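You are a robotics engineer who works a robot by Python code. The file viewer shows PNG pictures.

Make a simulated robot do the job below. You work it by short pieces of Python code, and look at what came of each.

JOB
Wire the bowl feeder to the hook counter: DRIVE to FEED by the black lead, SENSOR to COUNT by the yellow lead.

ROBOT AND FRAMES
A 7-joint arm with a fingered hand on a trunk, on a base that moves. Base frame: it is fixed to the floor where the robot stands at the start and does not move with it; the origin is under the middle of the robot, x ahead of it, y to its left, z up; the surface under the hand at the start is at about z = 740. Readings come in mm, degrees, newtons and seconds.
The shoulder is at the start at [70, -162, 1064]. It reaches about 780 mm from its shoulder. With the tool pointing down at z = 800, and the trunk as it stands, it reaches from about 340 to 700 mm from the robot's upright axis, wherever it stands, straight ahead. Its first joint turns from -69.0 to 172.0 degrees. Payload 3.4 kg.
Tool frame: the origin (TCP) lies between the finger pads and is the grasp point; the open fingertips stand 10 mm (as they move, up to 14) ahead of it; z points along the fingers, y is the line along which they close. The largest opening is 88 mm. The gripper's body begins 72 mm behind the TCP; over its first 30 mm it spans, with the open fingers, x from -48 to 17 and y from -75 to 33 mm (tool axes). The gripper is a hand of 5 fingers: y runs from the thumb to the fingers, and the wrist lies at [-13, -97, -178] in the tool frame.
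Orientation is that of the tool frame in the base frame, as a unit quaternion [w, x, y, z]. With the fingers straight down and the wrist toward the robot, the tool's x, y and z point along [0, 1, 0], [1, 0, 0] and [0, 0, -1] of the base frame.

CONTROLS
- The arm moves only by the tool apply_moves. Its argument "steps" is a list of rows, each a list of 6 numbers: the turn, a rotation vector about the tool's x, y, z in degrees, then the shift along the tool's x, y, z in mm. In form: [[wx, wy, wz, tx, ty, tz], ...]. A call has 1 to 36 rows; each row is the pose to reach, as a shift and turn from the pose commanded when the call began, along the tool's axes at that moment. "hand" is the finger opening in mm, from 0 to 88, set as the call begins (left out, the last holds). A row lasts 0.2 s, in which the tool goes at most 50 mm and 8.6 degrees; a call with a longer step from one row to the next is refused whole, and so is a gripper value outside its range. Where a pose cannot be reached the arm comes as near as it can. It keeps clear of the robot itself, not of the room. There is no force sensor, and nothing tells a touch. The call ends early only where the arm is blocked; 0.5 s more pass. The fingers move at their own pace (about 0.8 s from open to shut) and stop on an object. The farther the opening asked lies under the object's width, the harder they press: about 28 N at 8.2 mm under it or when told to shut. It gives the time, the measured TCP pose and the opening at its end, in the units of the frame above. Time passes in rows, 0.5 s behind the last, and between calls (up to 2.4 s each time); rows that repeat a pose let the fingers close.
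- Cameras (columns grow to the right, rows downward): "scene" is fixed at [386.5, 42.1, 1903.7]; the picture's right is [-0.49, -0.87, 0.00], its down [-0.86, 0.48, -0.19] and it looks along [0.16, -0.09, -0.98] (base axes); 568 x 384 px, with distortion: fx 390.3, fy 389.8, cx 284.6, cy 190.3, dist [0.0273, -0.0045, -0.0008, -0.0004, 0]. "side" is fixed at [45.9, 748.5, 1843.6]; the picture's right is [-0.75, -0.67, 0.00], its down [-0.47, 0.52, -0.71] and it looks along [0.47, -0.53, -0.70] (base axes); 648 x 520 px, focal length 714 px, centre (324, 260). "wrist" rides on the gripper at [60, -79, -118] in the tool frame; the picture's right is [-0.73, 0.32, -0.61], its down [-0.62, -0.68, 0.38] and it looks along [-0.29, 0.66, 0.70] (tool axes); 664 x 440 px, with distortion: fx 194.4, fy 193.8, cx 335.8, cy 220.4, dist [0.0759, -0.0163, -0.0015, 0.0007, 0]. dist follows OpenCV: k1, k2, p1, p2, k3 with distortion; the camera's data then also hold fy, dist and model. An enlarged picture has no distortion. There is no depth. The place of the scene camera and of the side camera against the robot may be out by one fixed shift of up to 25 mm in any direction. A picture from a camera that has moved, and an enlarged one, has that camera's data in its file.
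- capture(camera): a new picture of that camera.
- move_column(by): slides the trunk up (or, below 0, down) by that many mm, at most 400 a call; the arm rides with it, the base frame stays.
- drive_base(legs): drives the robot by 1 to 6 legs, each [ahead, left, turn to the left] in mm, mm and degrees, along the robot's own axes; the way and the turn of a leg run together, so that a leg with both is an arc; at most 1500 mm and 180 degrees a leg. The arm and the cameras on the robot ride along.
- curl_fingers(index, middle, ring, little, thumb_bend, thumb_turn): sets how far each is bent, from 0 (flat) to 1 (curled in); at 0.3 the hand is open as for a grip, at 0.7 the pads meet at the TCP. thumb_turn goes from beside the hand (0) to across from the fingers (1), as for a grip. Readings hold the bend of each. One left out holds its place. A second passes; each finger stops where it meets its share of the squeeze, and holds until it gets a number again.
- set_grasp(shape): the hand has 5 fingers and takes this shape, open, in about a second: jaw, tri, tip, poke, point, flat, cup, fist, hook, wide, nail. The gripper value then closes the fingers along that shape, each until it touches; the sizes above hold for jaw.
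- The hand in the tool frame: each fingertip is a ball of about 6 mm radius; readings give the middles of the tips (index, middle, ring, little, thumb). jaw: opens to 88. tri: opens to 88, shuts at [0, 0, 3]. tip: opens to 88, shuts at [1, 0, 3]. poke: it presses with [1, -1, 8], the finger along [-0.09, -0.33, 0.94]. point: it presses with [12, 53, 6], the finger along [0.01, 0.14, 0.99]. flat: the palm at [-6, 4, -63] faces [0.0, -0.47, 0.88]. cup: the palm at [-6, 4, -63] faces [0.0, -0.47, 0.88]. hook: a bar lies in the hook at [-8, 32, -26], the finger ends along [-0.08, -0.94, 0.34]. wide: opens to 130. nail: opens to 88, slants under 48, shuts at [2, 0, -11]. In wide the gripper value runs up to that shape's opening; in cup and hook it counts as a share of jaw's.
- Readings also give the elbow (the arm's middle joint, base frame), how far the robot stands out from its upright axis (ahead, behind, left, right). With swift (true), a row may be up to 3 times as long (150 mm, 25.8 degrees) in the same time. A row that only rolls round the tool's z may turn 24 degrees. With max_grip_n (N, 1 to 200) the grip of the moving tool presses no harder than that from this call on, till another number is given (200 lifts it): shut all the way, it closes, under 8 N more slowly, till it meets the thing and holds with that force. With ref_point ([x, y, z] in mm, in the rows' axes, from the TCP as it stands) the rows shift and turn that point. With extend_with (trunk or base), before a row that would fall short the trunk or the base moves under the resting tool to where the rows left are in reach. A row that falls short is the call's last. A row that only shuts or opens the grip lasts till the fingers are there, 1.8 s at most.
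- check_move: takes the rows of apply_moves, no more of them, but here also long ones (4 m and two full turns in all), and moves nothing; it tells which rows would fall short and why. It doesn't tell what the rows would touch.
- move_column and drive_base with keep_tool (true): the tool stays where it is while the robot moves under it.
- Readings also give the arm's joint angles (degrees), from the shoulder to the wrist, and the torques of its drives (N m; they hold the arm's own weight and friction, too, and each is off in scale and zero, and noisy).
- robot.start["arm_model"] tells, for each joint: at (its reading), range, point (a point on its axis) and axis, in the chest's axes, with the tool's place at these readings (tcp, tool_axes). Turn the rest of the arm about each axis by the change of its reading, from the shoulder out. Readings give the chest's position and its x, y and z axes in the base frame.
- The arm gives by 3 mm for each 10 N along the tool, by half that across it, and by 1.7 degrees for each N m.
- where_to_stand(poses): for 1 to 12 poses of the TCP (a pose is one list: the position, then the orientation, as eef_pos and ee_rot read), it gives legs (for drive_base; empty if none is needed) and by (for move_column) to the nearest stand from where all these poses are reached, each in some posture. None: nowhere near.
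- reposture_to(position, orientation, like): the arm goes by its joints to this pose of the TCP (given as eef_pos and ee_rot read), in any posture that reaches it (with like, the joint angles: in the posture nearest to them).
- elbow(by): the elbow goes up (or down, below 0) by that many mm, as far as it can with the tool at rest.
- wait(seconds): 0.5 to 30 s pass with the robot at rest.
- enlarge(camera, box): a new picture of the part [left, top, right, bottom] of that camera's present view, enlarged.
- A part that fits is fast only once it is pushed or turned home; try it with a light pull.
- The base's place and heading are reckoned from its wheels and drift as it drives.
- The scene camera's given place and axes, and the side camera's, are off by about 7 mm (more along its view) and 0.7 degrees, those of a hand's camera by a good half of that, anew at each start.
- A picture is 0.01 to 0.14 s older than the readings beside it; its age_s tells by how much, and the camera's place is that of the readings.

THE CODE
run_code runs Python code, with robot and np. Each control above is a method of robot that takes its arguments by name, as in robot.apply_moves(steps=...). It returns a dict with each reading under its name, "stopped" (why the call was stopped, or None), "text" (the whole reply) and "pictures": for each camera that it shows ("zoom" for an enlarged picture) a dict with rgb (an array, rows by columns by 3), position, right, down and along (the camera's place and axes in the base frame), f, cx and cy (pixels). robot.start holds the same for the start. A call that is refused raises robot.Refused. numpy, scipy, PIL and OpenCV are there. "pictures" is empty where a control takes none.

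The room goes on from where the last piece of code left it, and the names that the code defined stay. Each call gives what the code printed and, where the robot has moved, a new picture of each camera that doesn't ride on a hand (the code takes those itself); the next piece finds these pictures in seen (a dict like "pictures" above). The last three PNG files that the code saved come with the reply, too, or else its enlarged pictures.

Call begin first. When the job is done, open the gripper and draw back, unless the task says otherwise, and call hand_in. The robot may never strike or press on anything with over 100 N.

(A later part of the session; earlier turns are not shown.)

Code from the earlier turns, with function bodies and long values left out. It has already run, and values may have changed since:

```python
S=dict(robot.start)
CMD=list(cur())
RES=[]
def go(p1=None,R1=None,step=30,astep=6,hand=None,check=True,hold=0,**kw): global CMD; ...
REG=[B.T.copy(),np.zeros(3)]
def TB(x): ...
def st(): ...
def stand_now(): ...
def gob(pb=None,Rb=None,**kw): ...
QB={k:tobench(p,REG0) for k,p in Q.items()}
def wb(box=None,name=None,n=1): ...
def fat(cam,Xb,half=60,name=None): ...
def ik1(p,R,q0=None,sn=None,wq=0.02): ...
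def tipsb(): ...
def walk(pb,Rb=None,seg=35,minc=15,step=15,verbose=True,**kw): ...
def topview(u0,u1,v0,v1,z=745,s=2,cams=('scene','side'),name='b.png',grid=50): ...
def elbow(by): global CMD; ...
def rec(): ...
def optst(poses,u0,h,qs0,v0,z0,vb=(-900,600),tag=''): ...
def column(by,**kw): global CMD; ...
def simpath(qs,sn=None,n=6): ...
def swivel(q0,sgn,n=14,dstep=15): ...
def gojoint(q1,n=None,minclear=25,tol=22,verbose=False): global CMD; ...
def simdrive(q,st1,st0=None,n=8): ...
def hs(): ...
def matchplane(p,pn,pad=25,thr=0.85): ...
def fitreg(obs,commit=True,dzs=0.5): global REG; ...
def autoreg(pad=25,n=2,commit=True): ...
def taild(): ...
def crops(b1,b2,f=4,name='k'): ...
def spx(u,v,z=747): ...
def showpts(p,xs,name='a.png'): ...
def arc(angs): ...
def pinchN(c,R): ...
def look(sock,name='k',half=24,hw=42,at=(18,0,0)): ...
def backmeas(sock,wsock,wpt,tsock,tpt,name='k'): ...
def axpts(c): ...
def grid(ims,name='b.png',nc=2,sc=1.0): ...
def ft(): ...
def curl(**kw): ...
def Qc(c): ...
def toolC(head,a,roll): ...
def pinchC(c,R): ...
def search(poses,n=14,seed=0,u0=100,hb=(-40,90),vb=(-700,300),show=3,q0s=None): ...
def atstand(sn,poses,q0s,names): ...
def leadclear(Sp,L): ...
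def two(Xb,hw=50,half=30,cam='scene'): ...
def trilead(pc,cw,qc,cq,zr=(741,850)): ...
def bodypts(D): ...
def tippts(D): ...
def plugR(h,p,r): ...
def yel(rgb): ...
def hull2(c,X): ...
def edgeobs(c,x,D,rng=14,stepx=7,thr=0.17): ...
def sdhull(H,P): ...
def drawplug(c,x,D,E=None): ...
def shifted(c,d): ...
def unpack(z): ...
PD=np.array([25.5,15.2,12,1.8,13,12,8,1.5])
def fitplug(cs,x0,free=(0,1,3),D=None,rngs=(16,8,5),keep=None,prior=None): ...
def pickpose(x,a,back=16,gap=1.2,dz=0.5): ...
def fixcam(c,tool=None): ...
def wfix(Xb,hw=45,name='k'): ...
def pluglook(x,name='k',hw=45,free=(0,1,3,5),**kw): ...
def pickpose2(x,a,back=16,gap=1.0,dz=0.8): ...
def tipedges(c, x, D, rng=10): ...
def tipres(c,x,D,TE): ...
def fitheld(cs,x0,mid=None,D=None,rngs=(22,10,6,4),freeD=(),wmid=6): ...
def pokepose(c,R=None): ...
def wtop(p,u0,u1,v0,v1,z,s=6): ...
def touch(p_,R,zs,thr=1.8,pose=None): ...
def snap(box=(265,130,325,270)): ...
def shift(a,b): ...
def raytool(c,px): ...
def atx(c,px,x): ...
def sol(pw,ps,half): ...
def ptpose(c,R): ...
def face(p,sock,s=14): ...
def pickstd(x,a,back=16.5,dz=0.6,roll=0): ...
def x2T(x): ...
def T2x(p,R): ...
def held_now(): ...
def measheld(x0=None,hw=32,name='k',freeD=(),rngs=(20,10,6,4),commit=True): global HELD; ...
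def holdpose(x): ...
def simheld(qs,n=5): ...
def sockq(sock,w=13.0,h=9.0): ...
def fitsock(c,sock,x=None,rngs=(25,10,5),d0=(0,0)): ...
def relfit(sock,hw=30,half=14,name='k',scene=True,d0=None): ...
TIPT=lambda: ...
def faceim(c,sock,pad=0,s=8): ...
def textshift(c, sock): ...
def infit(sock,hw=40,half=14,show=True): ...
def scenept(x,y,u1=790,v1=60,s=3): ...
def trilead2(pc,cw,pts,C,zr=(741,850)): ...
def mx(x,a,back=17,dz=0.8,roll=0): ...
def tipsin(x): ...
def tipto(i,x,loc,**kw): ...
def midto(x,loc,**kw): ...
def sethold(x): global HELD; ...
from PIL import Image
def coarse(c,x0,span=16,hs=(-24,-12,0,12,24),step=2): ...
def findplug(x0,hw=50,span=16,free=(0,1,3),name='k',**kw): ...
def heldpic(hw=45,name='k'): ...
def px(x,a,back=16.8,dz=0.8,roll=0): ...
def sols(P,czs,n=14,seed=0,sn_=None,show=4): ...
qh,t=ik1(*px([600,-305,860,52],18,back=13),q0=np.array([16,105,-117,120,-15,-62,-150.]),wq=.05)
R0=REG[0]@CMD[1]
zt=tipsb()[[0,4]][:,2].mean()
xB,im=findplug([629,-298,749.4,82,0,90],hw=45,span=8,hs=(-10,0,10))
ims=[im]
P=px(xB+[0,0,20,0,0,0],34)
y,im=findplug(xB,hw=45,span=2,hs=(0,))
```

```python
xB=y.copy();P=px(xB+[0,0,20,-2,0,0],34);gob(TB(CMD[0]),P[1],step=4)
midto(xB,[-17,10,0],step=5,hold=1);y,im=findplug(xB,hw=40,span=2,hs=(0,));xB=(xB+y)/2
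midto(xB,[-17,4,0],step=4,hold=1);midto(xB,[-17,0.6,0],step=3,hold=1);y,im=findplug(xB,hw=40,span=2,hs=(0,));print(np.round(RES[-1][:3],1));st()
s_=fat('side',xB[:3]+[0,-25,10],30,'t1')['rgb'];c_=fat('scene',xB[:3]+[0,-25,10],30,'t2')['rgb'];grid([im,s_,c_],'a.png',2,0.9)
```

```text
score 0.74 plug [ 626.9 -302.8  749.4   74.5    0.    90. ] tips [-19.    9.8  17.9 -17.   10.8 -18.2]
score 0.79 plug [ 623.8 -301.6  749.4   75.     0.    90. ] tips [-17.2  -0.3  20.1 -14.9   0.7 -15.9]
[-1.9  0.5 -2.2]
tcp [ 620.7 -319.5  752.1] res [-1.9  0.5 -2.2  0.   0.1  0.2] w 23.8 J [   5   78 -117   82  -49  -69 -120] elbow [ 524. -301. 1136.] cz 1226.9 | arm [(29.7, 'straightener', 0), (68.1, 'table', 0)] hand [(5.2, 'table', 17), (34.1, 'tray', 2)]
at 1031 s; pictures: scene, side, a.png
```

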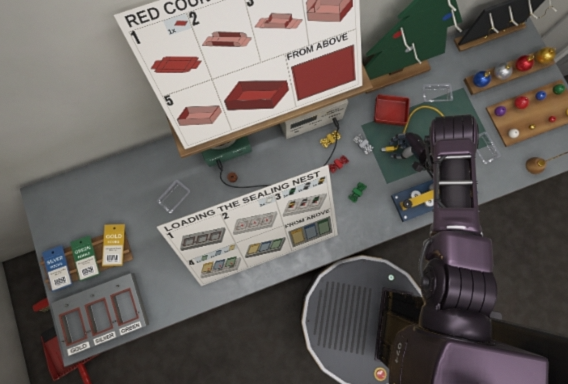

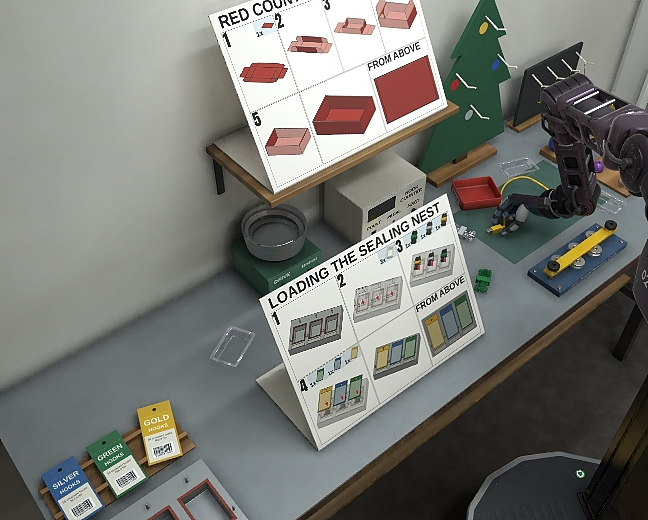

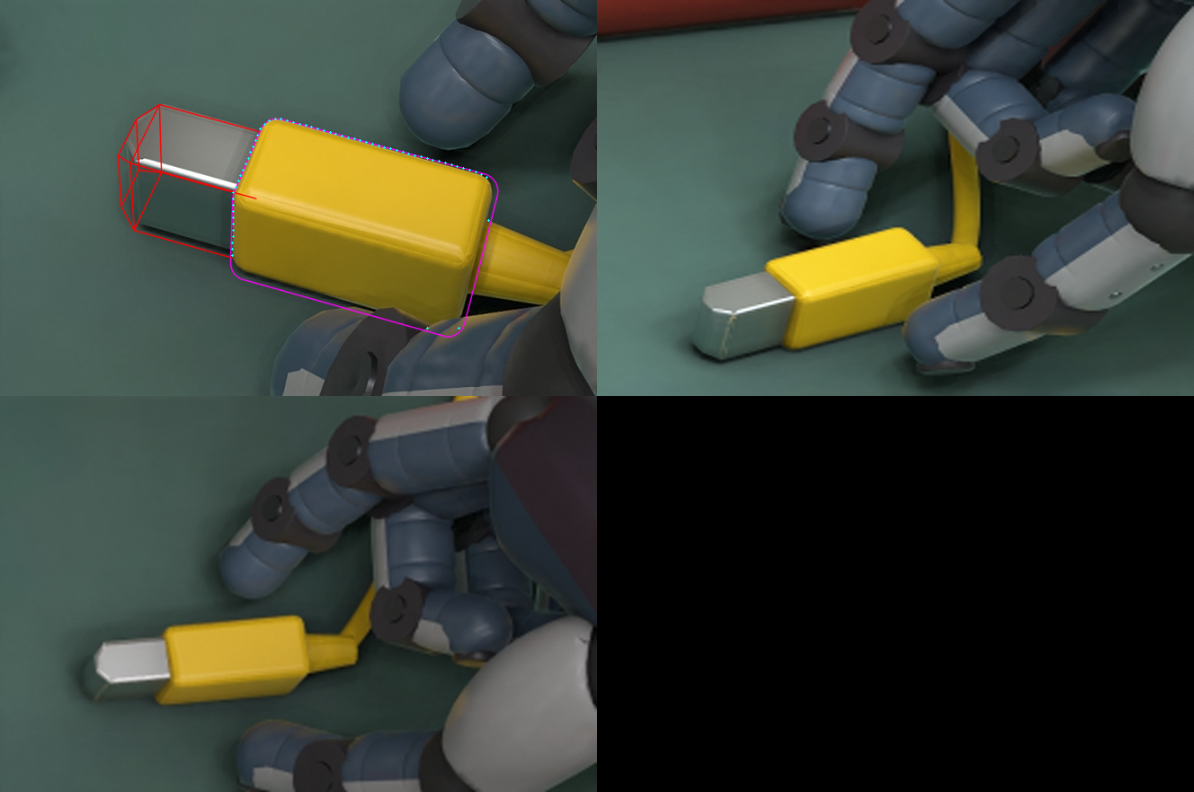

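```python
go(hand=0,max_grip_n=18,hold=7,check=False);xm=(xB+y)/2;print(np.round(tipsin(xm),1));sethold(xm)
gob(TB(CMD[0])+[0,0,15],REG[0]@CMD[1],step=5,hold=1)
x,im=measheld(hw=36);s_=fat('side',x[:3]+[0,-12,0],22,'t1')['rgb'];c_=fat('scene',x[:3]+[0,-12,0],22,'t2')['rgb'];grid([im,s_,c_],'a.png',2,0.9);st()
```

```text
[[-16.4   0.7   6.7]
 [-16.5   0.5 -10.7]]
plug [ 624.6 -300.1  765.4   75.9   -0.8   82.2] in tool [13.4 -4.1 14. ] a 34.6 yaw -5.3 tilt -1.8 tips [-17.5   0.7   9.1 -17.2   2.9  -8.3] 
tcp [ 622.1 -319.2  769.6] res [-0.5  0.6  0.3  0.   0.1  0.2] w 7.0 J [   5   81 -117   86  -50  -69 -121] elbow [ 527. -304. 1152.] cz 1226.9 | arm [(41.8, 'straightener', 0), (82.8, 'table', 0)] hand [(20.1, 'table', 17), (40.1, 'tray', 5)]
at 1035 s; pictures: scene, side, a.png
```

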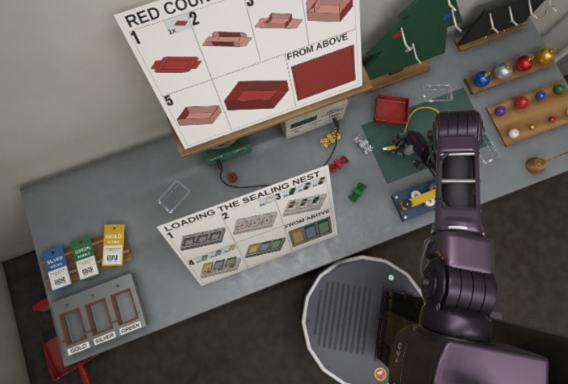

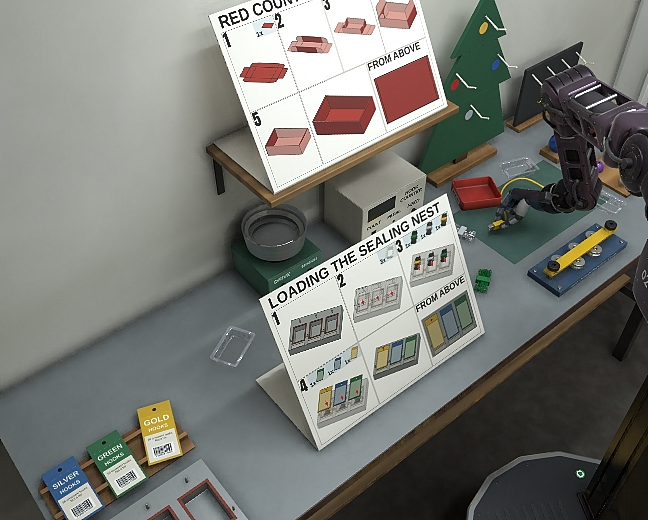

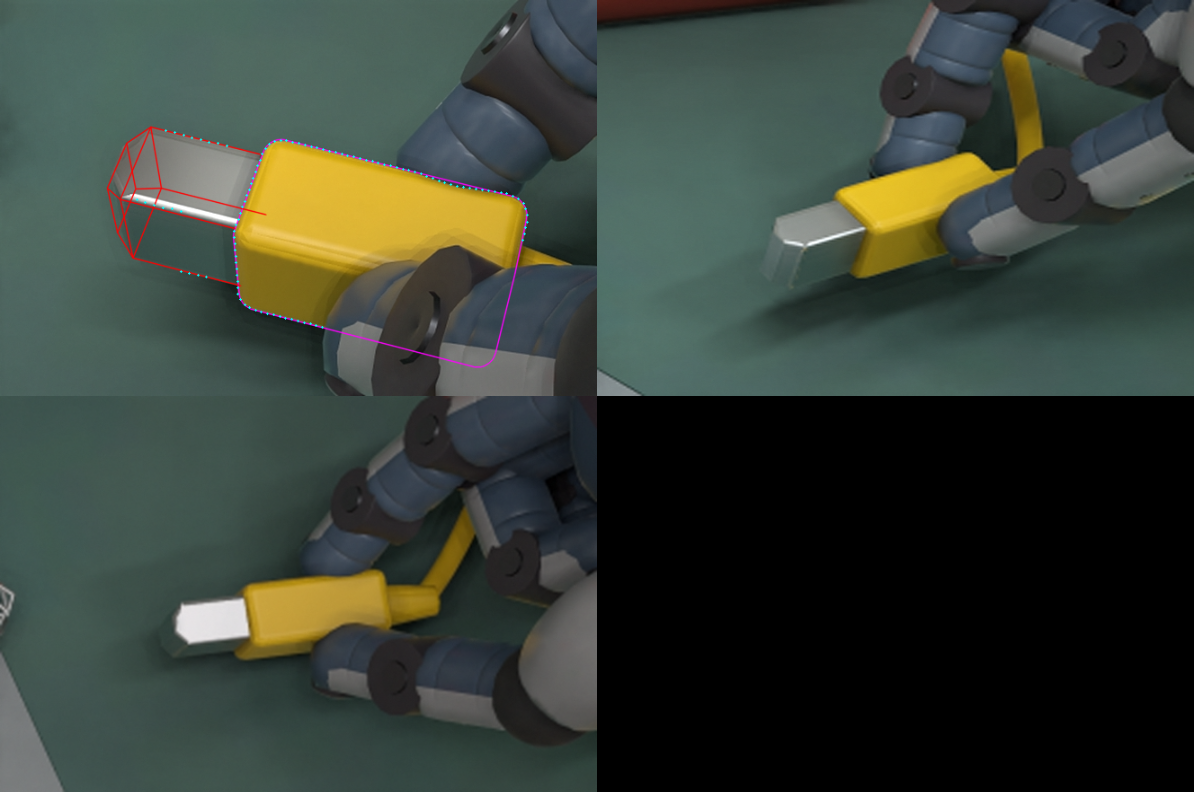

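```python
sn=stand_now()
WP={'L':[628,-300,830,70,0,100],'T0':[640,-280,850,55,0,125],'T1':[660,-250,855,40,0,155],'T1b':[670,-230,850,30,0,178],'T2':[700,-130,850,25,0,180],'T3':[720,-10,815,18,0,180],'T4':[738,70,792,8,0,180],'pre':[746,114.4,781.7,0,0,180],'home':[767,114.4,781.7,0,0,180]}
q=np.array(S['joint angles'])
for k,cz in (('L',1227),('T0',1227),('T1',1227),('T1b',1227),('T1b',1100),('T1b',980),('T2',980),('T3',980),('T4',980),('pre',980),('home',980)):
    q,t=ik1(*holdpose(WP[k]),q0=q,sn=[*sn[:3],cz],wq=0.03);print(' ',k,cz,t[:230])
```

```text
L 1227 q [   6   98 -111   95  -67  -48 -101] err 0.0 elbow [ 527. -311. 1246.] wrist [ 529. -393.  996.] arm [(122.9, 'straightener', 0), (149.6, 'shelf', 2)] hand [(70.1, 'tray', 0), (79.9, 'table', 0)]
  T0 1227 q [  -4  103  -97   89 -103  -35  -44] err 0.0 elbow [ 531. -300. 1269.] wrist [ 582. -388. 1026.] arm [(99.5, 'shelf', 2), (123.9, 'tree', 2)] hand [(76.8, 'tray', 5), (92.5, 'silver', 0)]
  T1 1227 q [  -7   94  -93   69 -131  -57   11] err 0.0 elbow [ 532. -303. 1221.] wrist [ 632. -405. 1001.] arm [(64.4, 'tree', 2), (123.6, 'shelf', 2)] hand [(63.5, 'tray', 2), (81.5, 'silver', 5)]
  T1b 1227 q [ -48   76  -31   49 -151  -73   39] err 0.2 elbow [ 495. -337. 1148.] wrist [ 639. -420.  945.] arm [(52.3, 'tree', 2), (102.3, 'tray', 0)] hand [(49.9, 'tray', 4), (62.3, 'silver', 2)]
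  T1b 1100 q [ -66   73    6   47 -164  -81   48] err 56.8 elbow [ 486. -354. 1039.] wrist [ 670. -428.  867.] arm [(21.8, 'tree', 2), (27.3, 'tray', 0)] hand [(2.9, 'tray', 4), (10.1, 'silver', 3)]
  T1b 980 q [ -66   64   30   54 -164  -81   52] err 102.4 elbow [ 458. -377.  907.] wrist [ 670. -415.  759.] arm [(-33.4, 'tray', 0), (-29.5, 'table', 5)] hand [(-34.1, 'table', 7), (-29.5, 'tray', 23)]
  T2 980 q [ -66   79   27   53 -164  -81   64] err 81.4 elbow [ 513. -327.  938.] wrist [ 737. -325.  801.] arm [(-18.5, 'tree', 4), (-17.5, 'tray', 5)] hand [(-11.7, 'gold', 10), (-8.9, 'table', 4)]
  T3 980 q [ -66   65   43  109 -164   -5   57] err 33.4 elbow [ 466. -371.  916.] wrist [ 608. -173.  818.] arm [(12.6, 'red', 0), (18.8, 'table', 0)] hand [(-8.1, 'table', 4), (1.7, 'foot', 13)]
  T4 980 q [-52  76  40 107 -99  25   6] err 0.6 elbow [ 513. -324.  930.] wrist [638. -98. 881.] arm [(19.3, 'counter', 2), (45.8, 'leg', 0)] hand [(10.2, 'table', 3), (27.5, 'foot', 13)]
  pre 980 q [ -52   93   28  106 -143   18   65] err 1.7 elbow [ 551. -268.  978.] wrist [628. -41. 872.] arm [(15.1, 'leg', 1), (28.5, 'counter', 2)] hand [(0.4, 'table', 3), (22.7, 'foot', 13)]
  home 980 q [ -52   96   26  101 -141   14   66] err 0.4 elbow [ 555. -257.  987.] wrist [645. -39. 871.] arm [(10.8, 'counter', 2), (30.6, 'leg', 1)] hand [(0.2, 'table', 3), (34.0, 'grommet', 0)]
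at 1035 s; pictures: none, as the robot has not moved
```

```python
qL,t=ik1(*holdpose([635,-295,850,65,0,105]),wq=.03);print(t)
for cz in (1227,):
    qT,t=ik1(*holdpose([670,-250,870,45,0,140]),q0=np.array([100,130,-135,95,-70,35,-90.]),wq=.03);print(t)
simheld([qL,qT],n=7)
q=qT
for k,x,cz in (('T1',[670,-250,870,45,0,140],1130),('T1',[680,-220,865,38,0,160],1050),('T2',[700,-130,850,25,0,178],980),('T3',WP['T3'],980),('T4',WP['T4'],980),('pre',WP['pre'],980)):
    q,t=ik1(*holdpose(x),q0=q,sn=[*sn[:3],cz],wq=0.03);print(' ',k,cz,t[:230])
```

```text
q [   5  103 -107   97  -71  -41  -93] err 0.0 elbow [ 524. -310. 1272.] wrist [ 541. -385. 1021.] arm [(125.3, 'shelf', 2), (147.0, 'straightener', 0)] hand [(81.9, 'tray', 0), (98.7, 'table', 0)]
q [ 103  128 -130   82  -66   47 -106] err 0.0 elbow [ 403. -416. 1170.] wrist [ 626. -378. 1037.] arm [(71.7, 'tree', 2), (80.0, 'shelf', 2)] hand [(79.8, 'tray', 5), (100.8, 'tree', 4)]
[   5   85 -115   88  -53  -65 -116] [ 625 -299  780   74    1   86] [(33.4, 'table', 0), (44.1, 'tray', 5)]
[   5   88 -113   90  -57  -60 -111] [ 628 -298  793   72    1   91] [(45.0, 'table', 0), (47.4, 'tray', 5)]
[   5   92 -112   92  -60  -55 -107] [ 631 -297  807   70    2   95] [(53.3, 'tray', 0), (57.5, 'table', 0)]
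[   5   96 -110   94  -64  -50 -102] [ 633 -296  821   68    2   99] [(60.5, 'tray', 0), (70.6, 'table', 0)]
[   5  100 -109   96  -67  -45  -97] [ 634 -295  835   67    1  102] [(70.3, 'tray', 0), (84.4, 'table', 0)]
[   5  103 -107   97  -71  -41  -93] [ 635 -295  850   65    0  105] [(81.9, 'tray', 0), (98.7, 'table', 0)]
[  21  108 -111   95  -70  -26  -95] [ 677 -291  864   62   -1  104] [(83.2, 'tray', 0), (84.9, 'shelf', 27)]
[  37  112 -115   92  -69  -11  -97] [ 705 -296  880   57   -2  104] [(63.1, 'shelf', 27), (63.4, 'tree', 2)]
[  54  116 -119   89  -68    3  -99] [ 717 -302  890   52   -2  108] [(56.1, 'tree', 2), (63.3, 'shelf', 27)]
[  70  120 -122   87  -68   18 -102] [ 712 -301  890   47   -2  116] [(63.2, 'tree', 4), (73.5, 'shelf', 27)]
[  87  124 -126   84  -67   32 -104] [ 695 -286  881   45   -2  127] [(70.0, 'tree', 27), (80.8, 'shelf', 27)]
[ 103  128 -130   82  -66   47 -106] [ 670 -250  870   45    0  140] [(71.7, 'tree', 27), (79.8, 'tray', 5)]
  T1 1130 q [  90  132 -109   92  -66   57  -98] err 0.0 elbow [ 383. -431. 1122.] wrist [ 626. -378. 1037.] arm [(71.7, 'tree', 2), (80.0, 'shelf', 2)] hand [(79.8, 'tray', 5), (100.8, 'tree', 4)]
  T1 1050 q [  81  128 -100   85  -42   67  -94] err 0.1 elbow [ 403. -421. 1071.] wrist [ 654. -384. 1001.] arm [(41.4, 'tree', 2), (106.7, 'shelf', 2)] hand [(72.3, 'tray', 3), (84.9, 'silver', 5)]
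  T2 980 q [ 81 126 -96  96 -32  56 -72] err 0.2 elbow [ 416. -414. 1002.] wrist [ 653. -317.  945.] arm [(36.3, 'tree', 2), (66.3, 'counter', 2)] hand [(63.5, 'red', 5), (63.9, 'gold', 2)]
  T3 980 q [ 74 111 -96 105 -35  27 -58] err 0.7 elbow [ 480. -368. 1001.] wrist [ 651. -193.  905.] arm [(15.6, 'counter', 2), (79.1, 'red', 0)] hand [(33.7, 'table', 2), (46.7, 'foot', 13)]
  T4 980 q [ 77  98 -99 107 -96  13  10] err 0.6 elbow [ 525. -314.  979.] wrist [638. -98. 881.] arm [(19.2, 'counter', 2), (45.9, 'leg', 0)] hand [(10.3, 'table', 3), (27.5, 'foot', 13)]
  pre 980 q [  65   89  -87  106 -138   20   59] err 1.7 elbow [ 549. -272.  967.] wrist [628. -40. 872.] arm [(14.9, 'leg', 1), (28.6, 'counter', 2)] hand [(0.3, 'table', 2), (22.7, 'foot', 13)]
at 1035 s; pictures: none, as the robot has not moved
```

```python
walk(*holdpose([620,-300,840,65,0,100]),step=10)
qT,t=ik1(*holdpose([650,-265,860,42,0,140]),q0=np.array([103,128,-130,82,-66,47,-106.]),wq=.03);print(t);simheld([qT],n=6)
gojoint(qT,verbose=True)
x,im=measheld(hw=36,commit=False);grid([im],'a.png',1)
```

```text
tcp [ 614.7 -319.5  842.2] res [-0.2 -0.6 -0.9 -0.1  0.1  0.1] w 6.6 J [   7  101 -112  102  -61  -49 -106] elbow [ 528. -316. 1260.] cz 1226.9 | arm [(127.0, 'straightener', 0), (152.0, 'shelf', 2)] hand [(85.6, 'tray', 0), (90.9, 'table', 0)]
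q [ 102  132 -131   85  -67   44 -105] err 0.0 elbow [ 382. -425. 1170.] wrist [ 600. -391. 1027.] arm [(95.5, 'tree', 2), (103.0, 'shelf', 2)] hand [(79.1, 'tray', 2), (95.3, 'silver', 0)]
[  26  108 -116   99  -62  -30 -105] [ 664 -288  860   62    0  101] [(81.4, 'tray', 0), (99.6, 'shelf', 27)]
[  45  114 -120   95  -63  -12 -105] [ 693 -291  880   56    0  105] [(72.0, 'shelf', 27), (76.9, 'tree', 2)]
[  64  120 -124   92  -65    7 -105] [ 698 -299  888   50    0  113] [(76.1, 'tree', 2), (76.2, 'shelf', 27)]
[  83  126 -127   88  -66   25 -105] [ 682 -295  880   44    0  124] [(91.7, 'tree', 27), (92.0, 'shelf', 27)]
[ 102  132 -131   85  -67   44 -105] [ 650 -265  860   42    0  140] [(79.1, 'tray', 2), (95.3, 'silver', 0)]
None [  31  109 -117   98  -62  -26 -105] dev [-3  0  2  0 -1 -1  2]
None [  52  117 -120   94  -65   -3 -104] dev [-1 -1  0  0 -5 -1  5]
None [  68  122 -124   91  -68   12 -101] dev [0 0 0 0 0 0 0]
None [  85  127 -128   88  -68   28 -103] dev [-7  0  4  2  5 -2 -2]
None [ 102  132 -131   85  -67   44 -105] dev [-2 -1  0  1  1 -1  0]
tcp [ 641.7 -281.3  844.7] res  w 6.6 J [ 100  132 -131   85  -66   43 -105] elbow [ 387. -428. 1160.] cz 1212.8 | arm [(93.8, 'tree', 2), (109.3, 'shelf', 2)] hand [(66.0, 'tray', 2), (81.6, 'silver', 0)]
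plug [ 652.8 -264.7  842.5   42.2   -0.4  143.6] in tool [12.8 -2.8 15.3] a 34.9 yaw -5.4 tilt 0.9 tips [-17.8   2.8   9.2 -16.9   3.9  -8.6]
at 1044 s; pictures: scene, side, a.png
```

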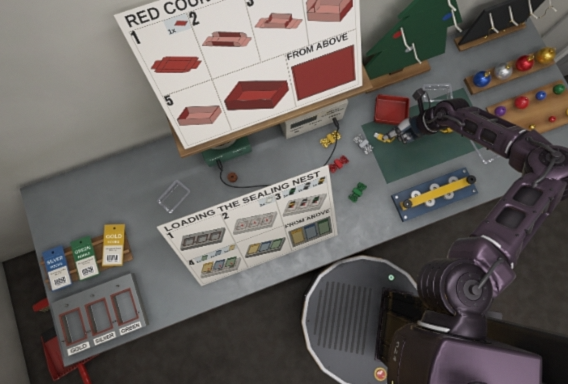

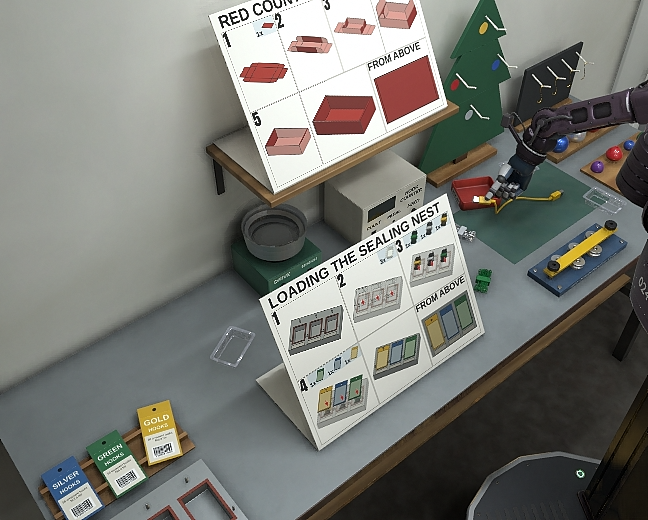

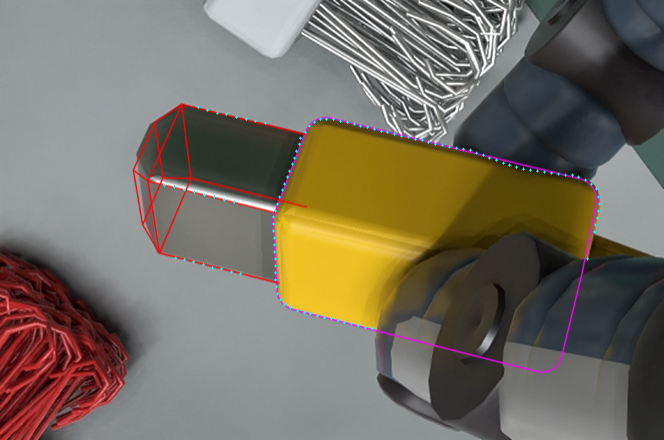

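```python
column(-110,keep_tool=True)
P=holdpose([655,-250,850,32,0,176]);print(ik1(*P)[1]);walk(*P,step=10)
column(-110,keep_tool=True)
x,im=measheld(hw=36,commit=False)
cS=fat('side',x[:3]+[-3,-3,0],16,'t1');cC=fat('scene',x[:3]+[-3,-3,0],12,'t2');grid([im,drawplug(cS,x,PD),drawplug(cC,x,PD)],'a.png',2,0.9)
```

```text
tcp [ 641.9 -281.9  845. ] res  w 6.6 J [  87  136 -111   96  -65   51  -97] elbow [ 365. -440. 1117.] cz 1117.6 | arm [(93.8, 'tree', 2), (109.2, 'shelf', 2)] hand [(66.0, 'tray', 2), (81.8, 'silver', 0)]
q [  85  122 -131   71  -11   68 -118] err 0.0 elbow [ 426. -410. 1113.] wrist [ 630. -438.  950.] arm [(63.4, 'tree', 2), (109.5, 'tray', 0)] hand [(58.4, 'tray', 4), (66.2, 'silver', 2)]
tcp [ 640.7 -263.4  847.7] res [0.1 0.  0.2 0.1 0.1 0. ] w 6.5 J [ 100  130 -125   73  -33   72 -105] elbow [ 395. -424. 1072.] cz 1120.2 | arm [(65.5, 'tree', 2), (111.0, 'tray', 0)] hand [(60.3, 'tray', 4), (66.9, 'silver', 2)]
tcp [ 640.2 -262.9  847.5] res [0.1 0.  0.2 0.1 0.1 0. ] w 6.1 J [  88  134 -106   82  -32   76  -94] elbow [ 376. -437. 1027.] cz 1027.6 | arm [(65.7, 'tree', 2), (112.6, 'tray', 0)] hand [(61.6, 'tray', 4), (68.7, 'silver', 2)]
plug [ 653.4 -249.1  850.3   32.1    4.   177.4] in tool [12.3 -4.3 14.3] a 34.9 yaw -9.3 tilt 1.6 tips [-17.6   1.9   9.7 -16.9   3.3  -8.3]
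at 1054 s; pictures: scene, side, a.png
```

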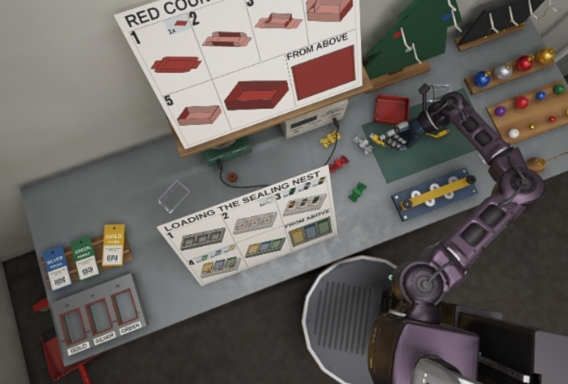

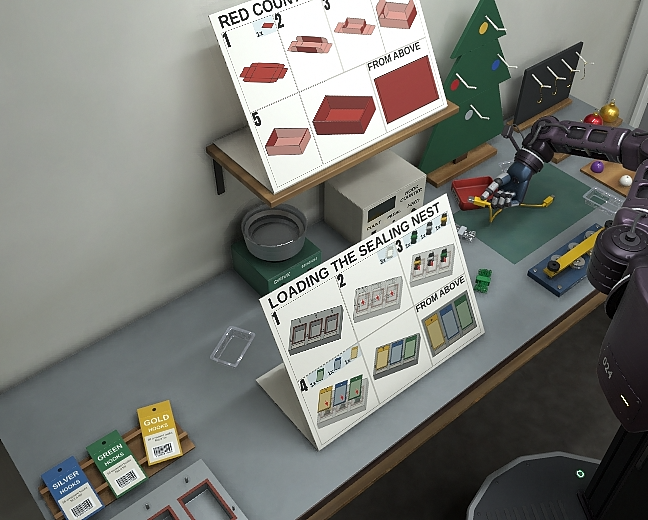

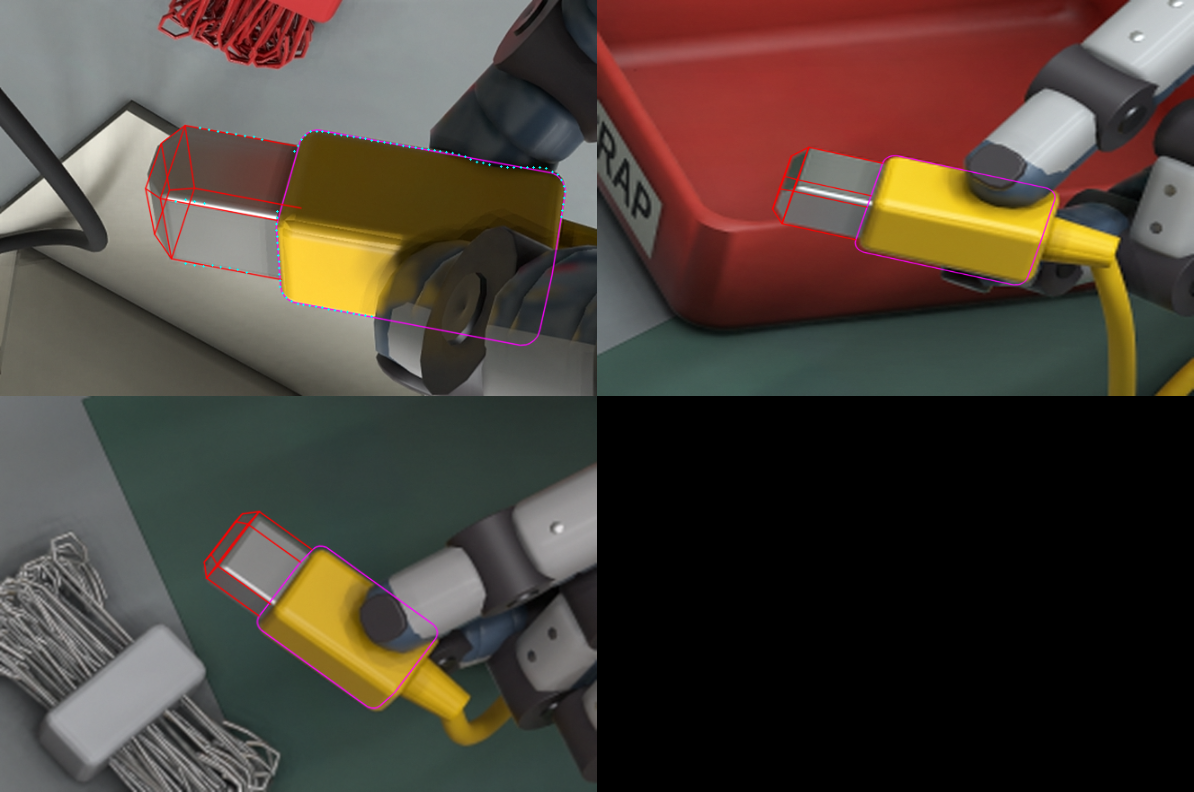

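```python
x,im=measheld(hw=36)
q=np.array(S['joint angles'])
for k in ([650,-150,885,28,0,170],[660,-60,885,25,0,170],[690,10,870,22,0,172],[720,55,830,15,0,176],[738,85,792,8,0,180],WP['pre'],WP['home']):
    q,t=ik1(*holdpose(k),q0=q,wq=0.03);print(k,t[:230])
walk(*holdpose([650,-150,885,28,0,170]),step=10)
topview(520,780,-480,20,750,2.0,['scene','side'])
```

```text
plug [ 653.4 -249.1  850.3   32.1    4.   177.2] in tool [12.3 -4.3 14.2] a 34.9 yaw -9.3 tilt 1.5 tips [-17.6   1.9   9.7 -16.9   3.3  -8.3] 
[650, -150, 885, 28, 0, 170] q [ 71 133 -92 107 -37  54 -71] err 0.0 elbow [ 384. -424. 1088.] wrist [ 612. -320. 1010.] arm [(69.3, 'shelf', 2), (78.3, 'tree', 2)] hand [(104.1, 'red', 2), (107.7, 'silver', 2)]
[660, -60, 885, 25, 0, 170] q [ 62 124 -83 115 -42  38 -54] err 0.0 elbow [ 432. -395. 1103.] wrist [ 613. -228. 1010.] arm [(45.4, 'shelf', 4), (66.6, 'sign2', 4)] hand [(65.1, 'sign', 16), (94.8, 'leg', 0)]
[690, 10, 870, 22, 0, 172] q [ 54 112 -75 111 -50  29 -39] err 0.0 elbow [ 487. -353. 1087.] wrist [ 636. -159.  991.] arm [(43.8, 'sign', 0), (50.3, 'shelf', 5)] hand [(53.9, 'leg', 11), (54.1, 'sign', 24)]
[720, 55, 830, 15, 0, 176] q [ 47 101 -73 106 -60  18 -25] err 0.1 elbow [ 523. -315. 1055.] wrist [ 648. -114.  941.] arm [(38.5, 'counter', 2), (42.2, 'sign', 5)] hand [(38.3, 'leg', 13), (53.0, 'table', 2)]
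[738, 85, 792, 8, 0, 180] q [ 45  92 -75 101 -91   9   8] err 0.7 elbow [ 542. -286. 1021.] wrist [645. -81. 892.] arm [(13.5, 'counter', 2), (41.7, 'leg', 0)] hand [(13.0, 'table', 2), (29.9, 'leg', 13)]
[746, 114.4, 781.7, 0, 0, 180] q [  -5   69   -3  101 -122   34   25] err 1.1 elbow [ 523. -275.  914.] wrist [634. -39. 883.] arm [(21.5, 'leg', 1), (23.4, 'counter', 2)] hand [(3.0, 'table', 2), (27.2, 'foot', 13)]
[767, 114.4, 781.7, 0, 0, 180] q [  -1   69   -6   96 -118   33   20] err 0.8 elbow [ 527. -266.  913.] wrist [652. -37. 882.] arm [(5.8, 'counter', 2), (37.2, 'leg', 5)] hand [(2.8, 'table', 2), (34.7, 'grommet', 0)]
tcp [ 635.6 -162.8  884.2] res [-0.1  0.2  0.1  0.3 -0.1  0.1] w 6.3 J [ 68 134 -91 108 -34  52 -74] elbow [ 386. -425. 1095.] cz 1023.0 | arm [(72.5, 'shelf', 2), (78.6, 'tree', 2)] hand [(102.0, 'red', 5), (105.3, 'silver', 2)]
at 1059 s; pictures: scene, side, b.png
```

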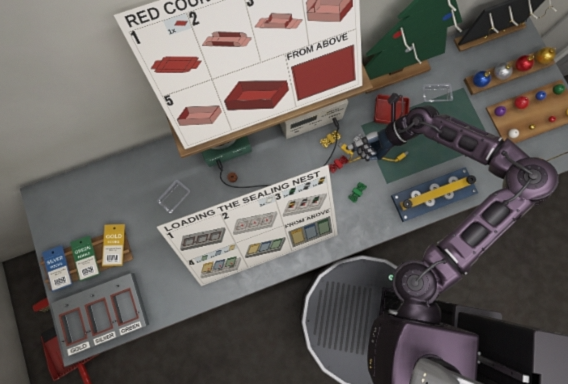

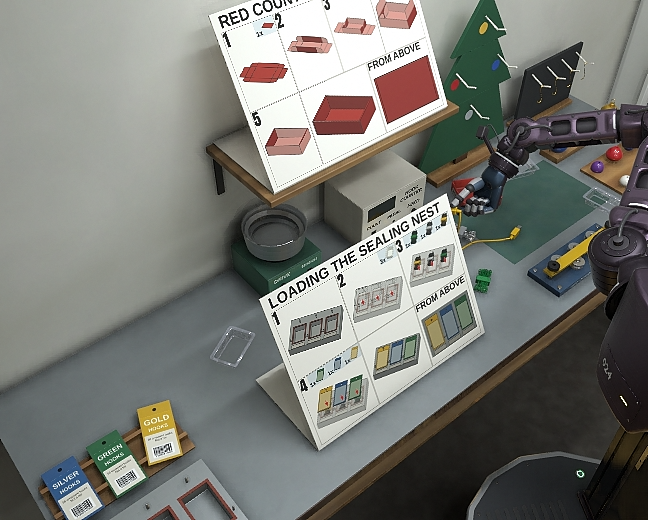

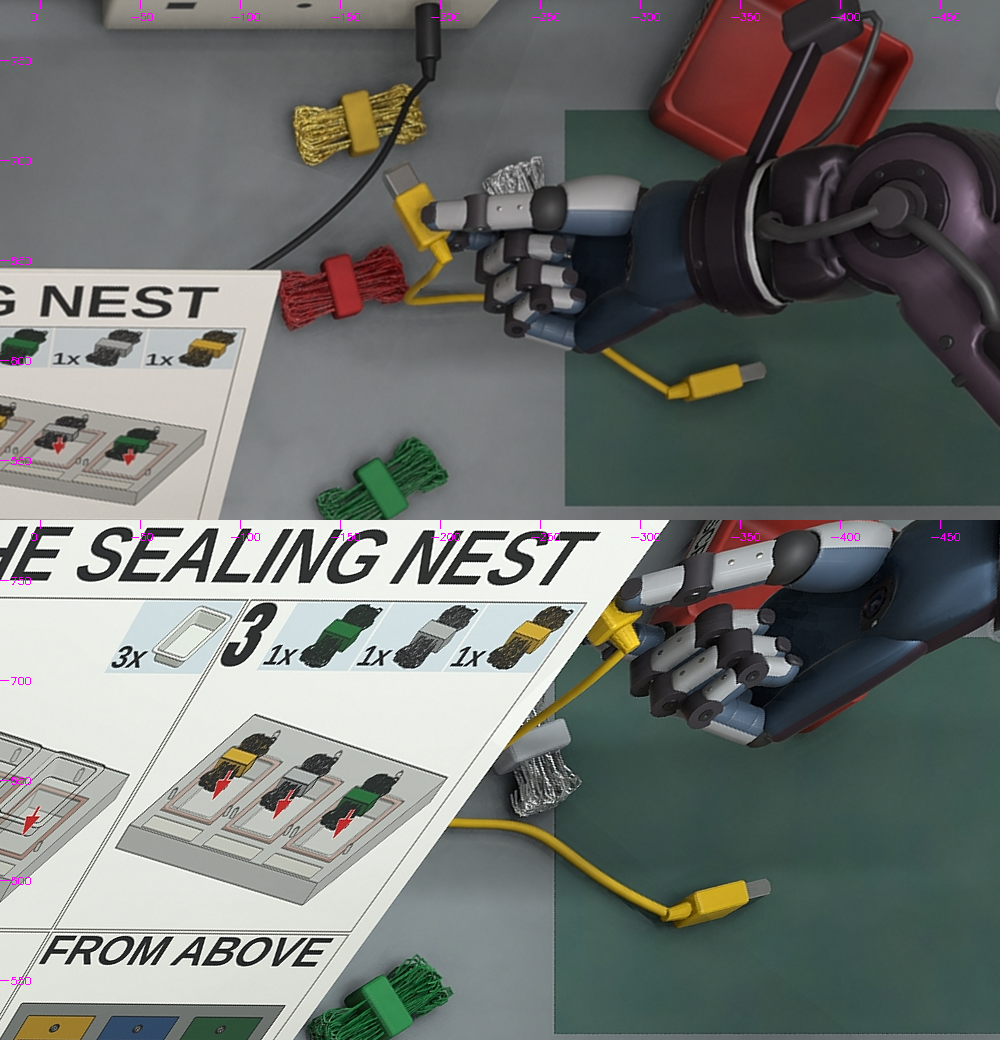

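```python
walk(*holdpose([660,-60,885,25,0,170]),step=8)
topview(520,780,-380,140,750,2.0,['scene']);a_=np.array(Image.open('b.png'))
walk(*holdpose([685,5,872,22,0,172]),step=8)
topview(520,780,-380,140,750,2.0,['scene']);b_=np.array(Image.open('b.png'));Image.fromarray(np.vstack([a_,b_])).save('b.png')
x,im=measheld(hw=36,commit=False)
```

```text
tcp [646.5 -71.  885.1] res [ 1.6  1.   1.   0.  -0.2  0. ] w 6.3 J [ 57 126 -80 116 -38  35 -57] elbow [ 435. -393. 1113.] cz 1023.0 | arm [(45.9, 'shelf', 4), (67.3, 'sign2', 4)] hand [(65.9, 'sign', 16), (95.7, 'leg', 0)]
tcp [670.2  -6.6 869.5] res [ 0.8 -0.3 -1.4 -0.1  0.1 -0.3] w 6.4 J [ 46 115 -70 114 -44  26 -44] elbow [ 485. -354. 1107.] cz 1025.8 | arm [(41.5, 'sign', 0), (52.4, 'shelf', 5)] hand [(49.6, 'sign', 24), (56.1, 'leg', 11)]
plug [686.4   5.1 869.   21.9  -4.  175.8] in tool [12.9 -3.  15. ] a 35.3 yaw -5.5 tilt 2.5 tips [-17.8   2.6   9.3 -17.8   3.7  -8.1]
at 1066 s; pictures: scene, side, b.png
```

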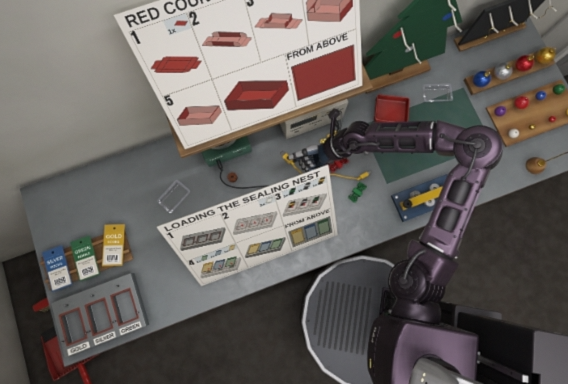

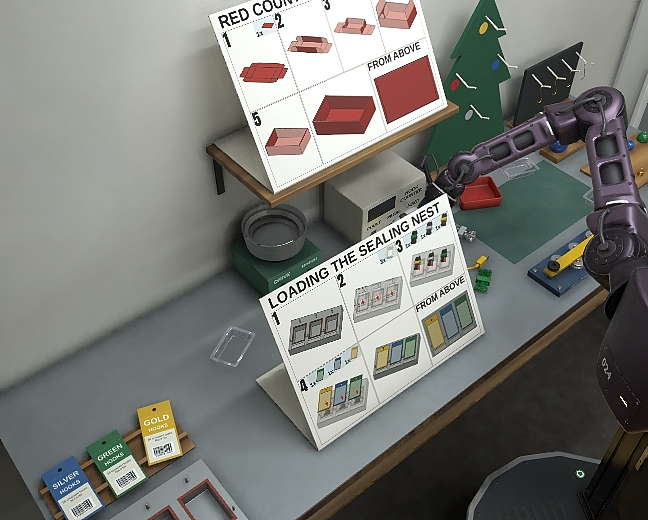

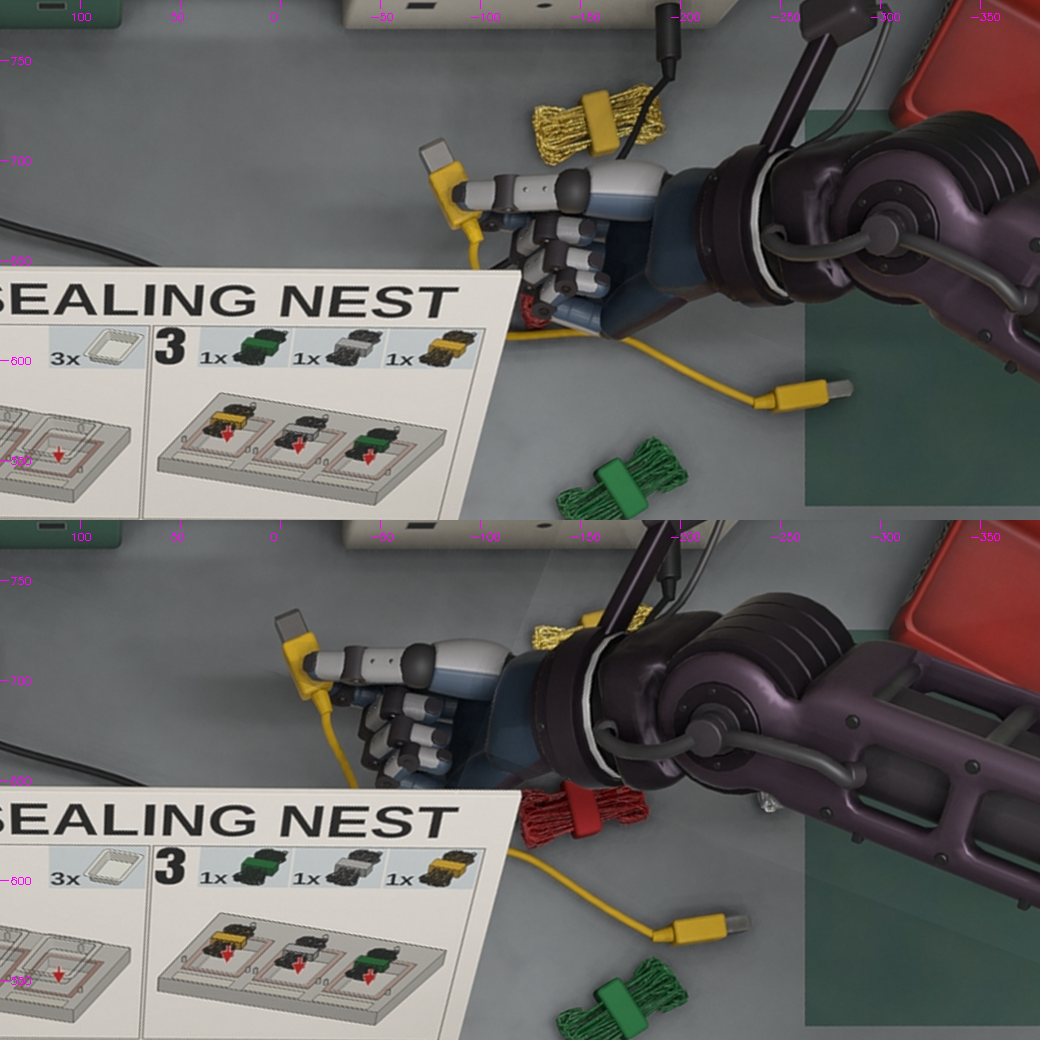

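```python
x,im=measheld(hw=36)
q=np.array(S['joint angles'])
for k in ([715,55,835,15,0,176],[730,90,800,6,0,180],[738,114.4,785,0,0,180],WP['pre'],WP['home']):
    q,t=ik1(*holdpose(k),q0=q,wq=0.03);print(k,t[:230])
walk(*holdpose([715,55,835,15,0,176]),step=8)
topview(520,780,-380,140,750,2.0,['scene']);x,im=measheld(hw=36,commit=False)
```

```text
plug [686.4   5.1 869.   21.9  -4.  175.8] in tool [12.9 -3.  15. ] a 35.3 yaw -5.5 tilt 2.5 tips [-17.8   2.6   9.3 -17.8   3.7  -8.1] 
[715, 55, 835, 15, 0, 176] q [ 63 101 -85 110 -85  22  -5] err 0.6 elbow [ 517. -325. 1044.] wrist [ 633. -109.  948.] arm [(25.8, 'sign', 5), (57.0, 'counter', 2)] hand [(35.2, 'leg', 13), (58.6, 'table', 2)]
[730, 90, 800, 6, 0, 180] q [ 109   93 -133  107 -124   18   38] err 1.4 elbow [ 538. -292. 1010.] wrist [625. -68. 904.] arm [(26.6, 'leg', 0), (27.8, 'sign', 6)] hand [(21.6, 'table', 2), (23.6, 'leg', 22)]
[738, 114.4, 785, 0, 0, 180] q [  -6   69   -3  105 -130   39   30] err 2.7 elbow [ 524. -275.  913.] wrist [620. -33. 889.] arm [(10.4, 'leg', 1), (25.0, 'sign', 7)] hand [(6.9, 'table', 2), (22.3, 'leg', 22)]
[746, 114.4, 781.7, 0, 0, 180] q [  -4   69   -5  103 -129   38   29] err 2.0 elbow [ 525. -272.  913.] wrist [627. -32. 886.] arm [(15.5, 'leg', 1), (29.4, 'counter', 2)] hand [(3.8, 'table', 2), (26.2, 'foot', 13)]
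[767, 114.4, 781.7, 0, 0, 180] q [   1   69   -8   98 -126   37   25] err 0.4 elbow [ 529. -264.  913.] wrist [644. -30. 886.] arm [(11.9, 'counter', 2), (28.1, 'leg', 5)] hand [(3.8, 'table', 2), (36.2, 'grommet', 0)]
tcp [697.2  44.6 834.6] res [-0.4 -0.7  0.5  0.2 -0.1 -0.3] w 6.0 J [ 11 109 -46 112 -62   4 -19] elbow [ 530. -293. 1109.] cz 1025.8 | arm [(23.0, 'sign', 5), (60.0, 'counter', 2)] hand [(33.9, 'leg', 13), (60.1, 'table', 2)]
plug [715.5  53.  834.9  13.5  -4.7 176.8] in tool [14.1 -2.4 14.2] a 34.3 yaw -0.6 tilt 0.3 tips [-17.4   1.8  10.1 -17.    2.8  -7.7]
at 1070 s; pictures: scene, side, b.png
```

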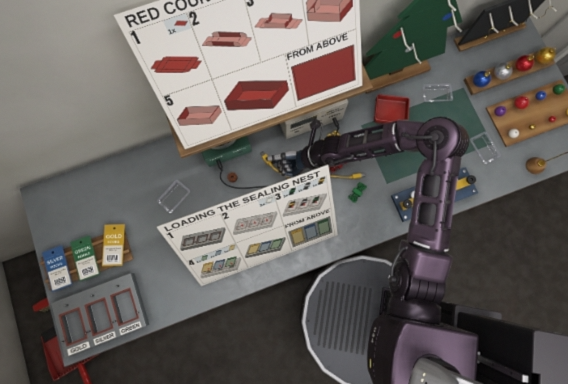

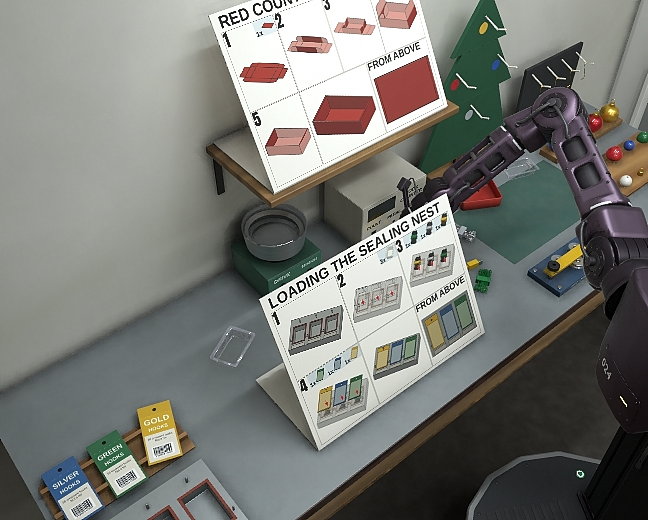

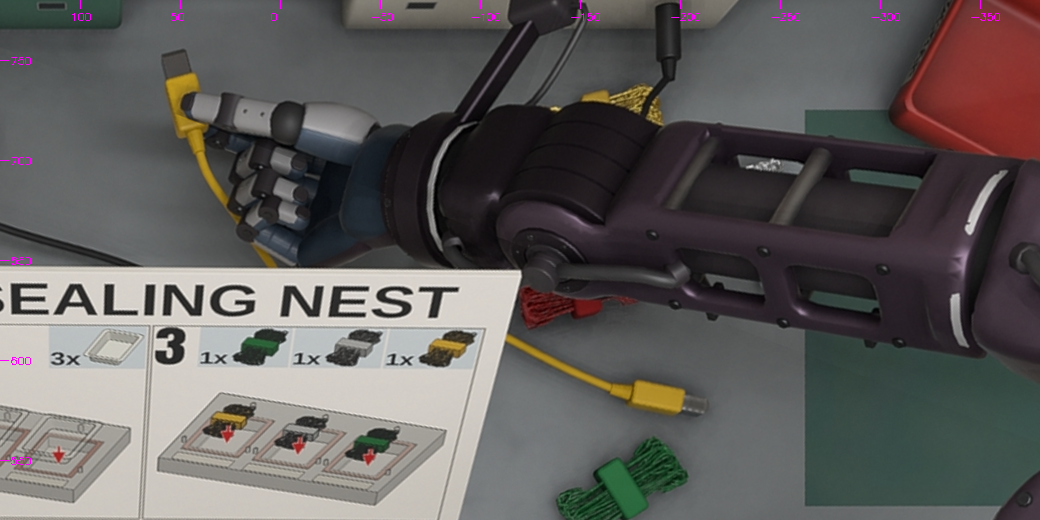

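```python
elbow(-70);elbow(-60)
column(-40,keep_tool=True)
x,im=measheld(hw=36)
```

```text
tcp [697.   44.7 834.8] res [-0.4 -0.7  0.5  0.2 -0.1 -0.3] w 6.0 J [ 62 102 -83 112 -89  22   0] elbow [ 519. -328. 1040.] cz 1020.0 | arm [(21.7, 'sign', 5), (59.6, 'leg', 0)] hand [(32.6, 'leg', 13), (60.2, 'table', 2)]
tcp [696.9  45.9 833.6] res [-0.4 -0.7  0.5  0.2 -0.1 -0.3] w 6.0 J [ 72 103 -87 113 -89  27  -1] elbow [ 514. -335. 1019.] cz 1004.6 | arm [(21.8, 'sign', 5), (60.4, 'leg', 0)] hand [(33.2, 'leg', 13), (60.8, 'table', 2)]
tcp [694.9  45.7 835. ] res [-0.4 -0.7  0.5  0.2 -0.1 -0.3] w 6.0 J [ 76 104 -82 114 -86  36   0] elbow [ 509. -341.  980.] cz 964.4 | arm [(20.5, 'sign', 5), (58.5, 'leg', 0)] hand [(31.1, 'leg', 13), (60.1, 'table', 2)]
plug [713.1  54.1 835.6  14.   -4.1 176.4] in tool [14.  -2.6 14.2] a 34.7 yaw -1.2 tilt 0.4 tips [-17.4   1.6  10.1 -16.9   2.7  -7.7]
at 1074 s; pictures: scene, side, 2781_zoom.png
```

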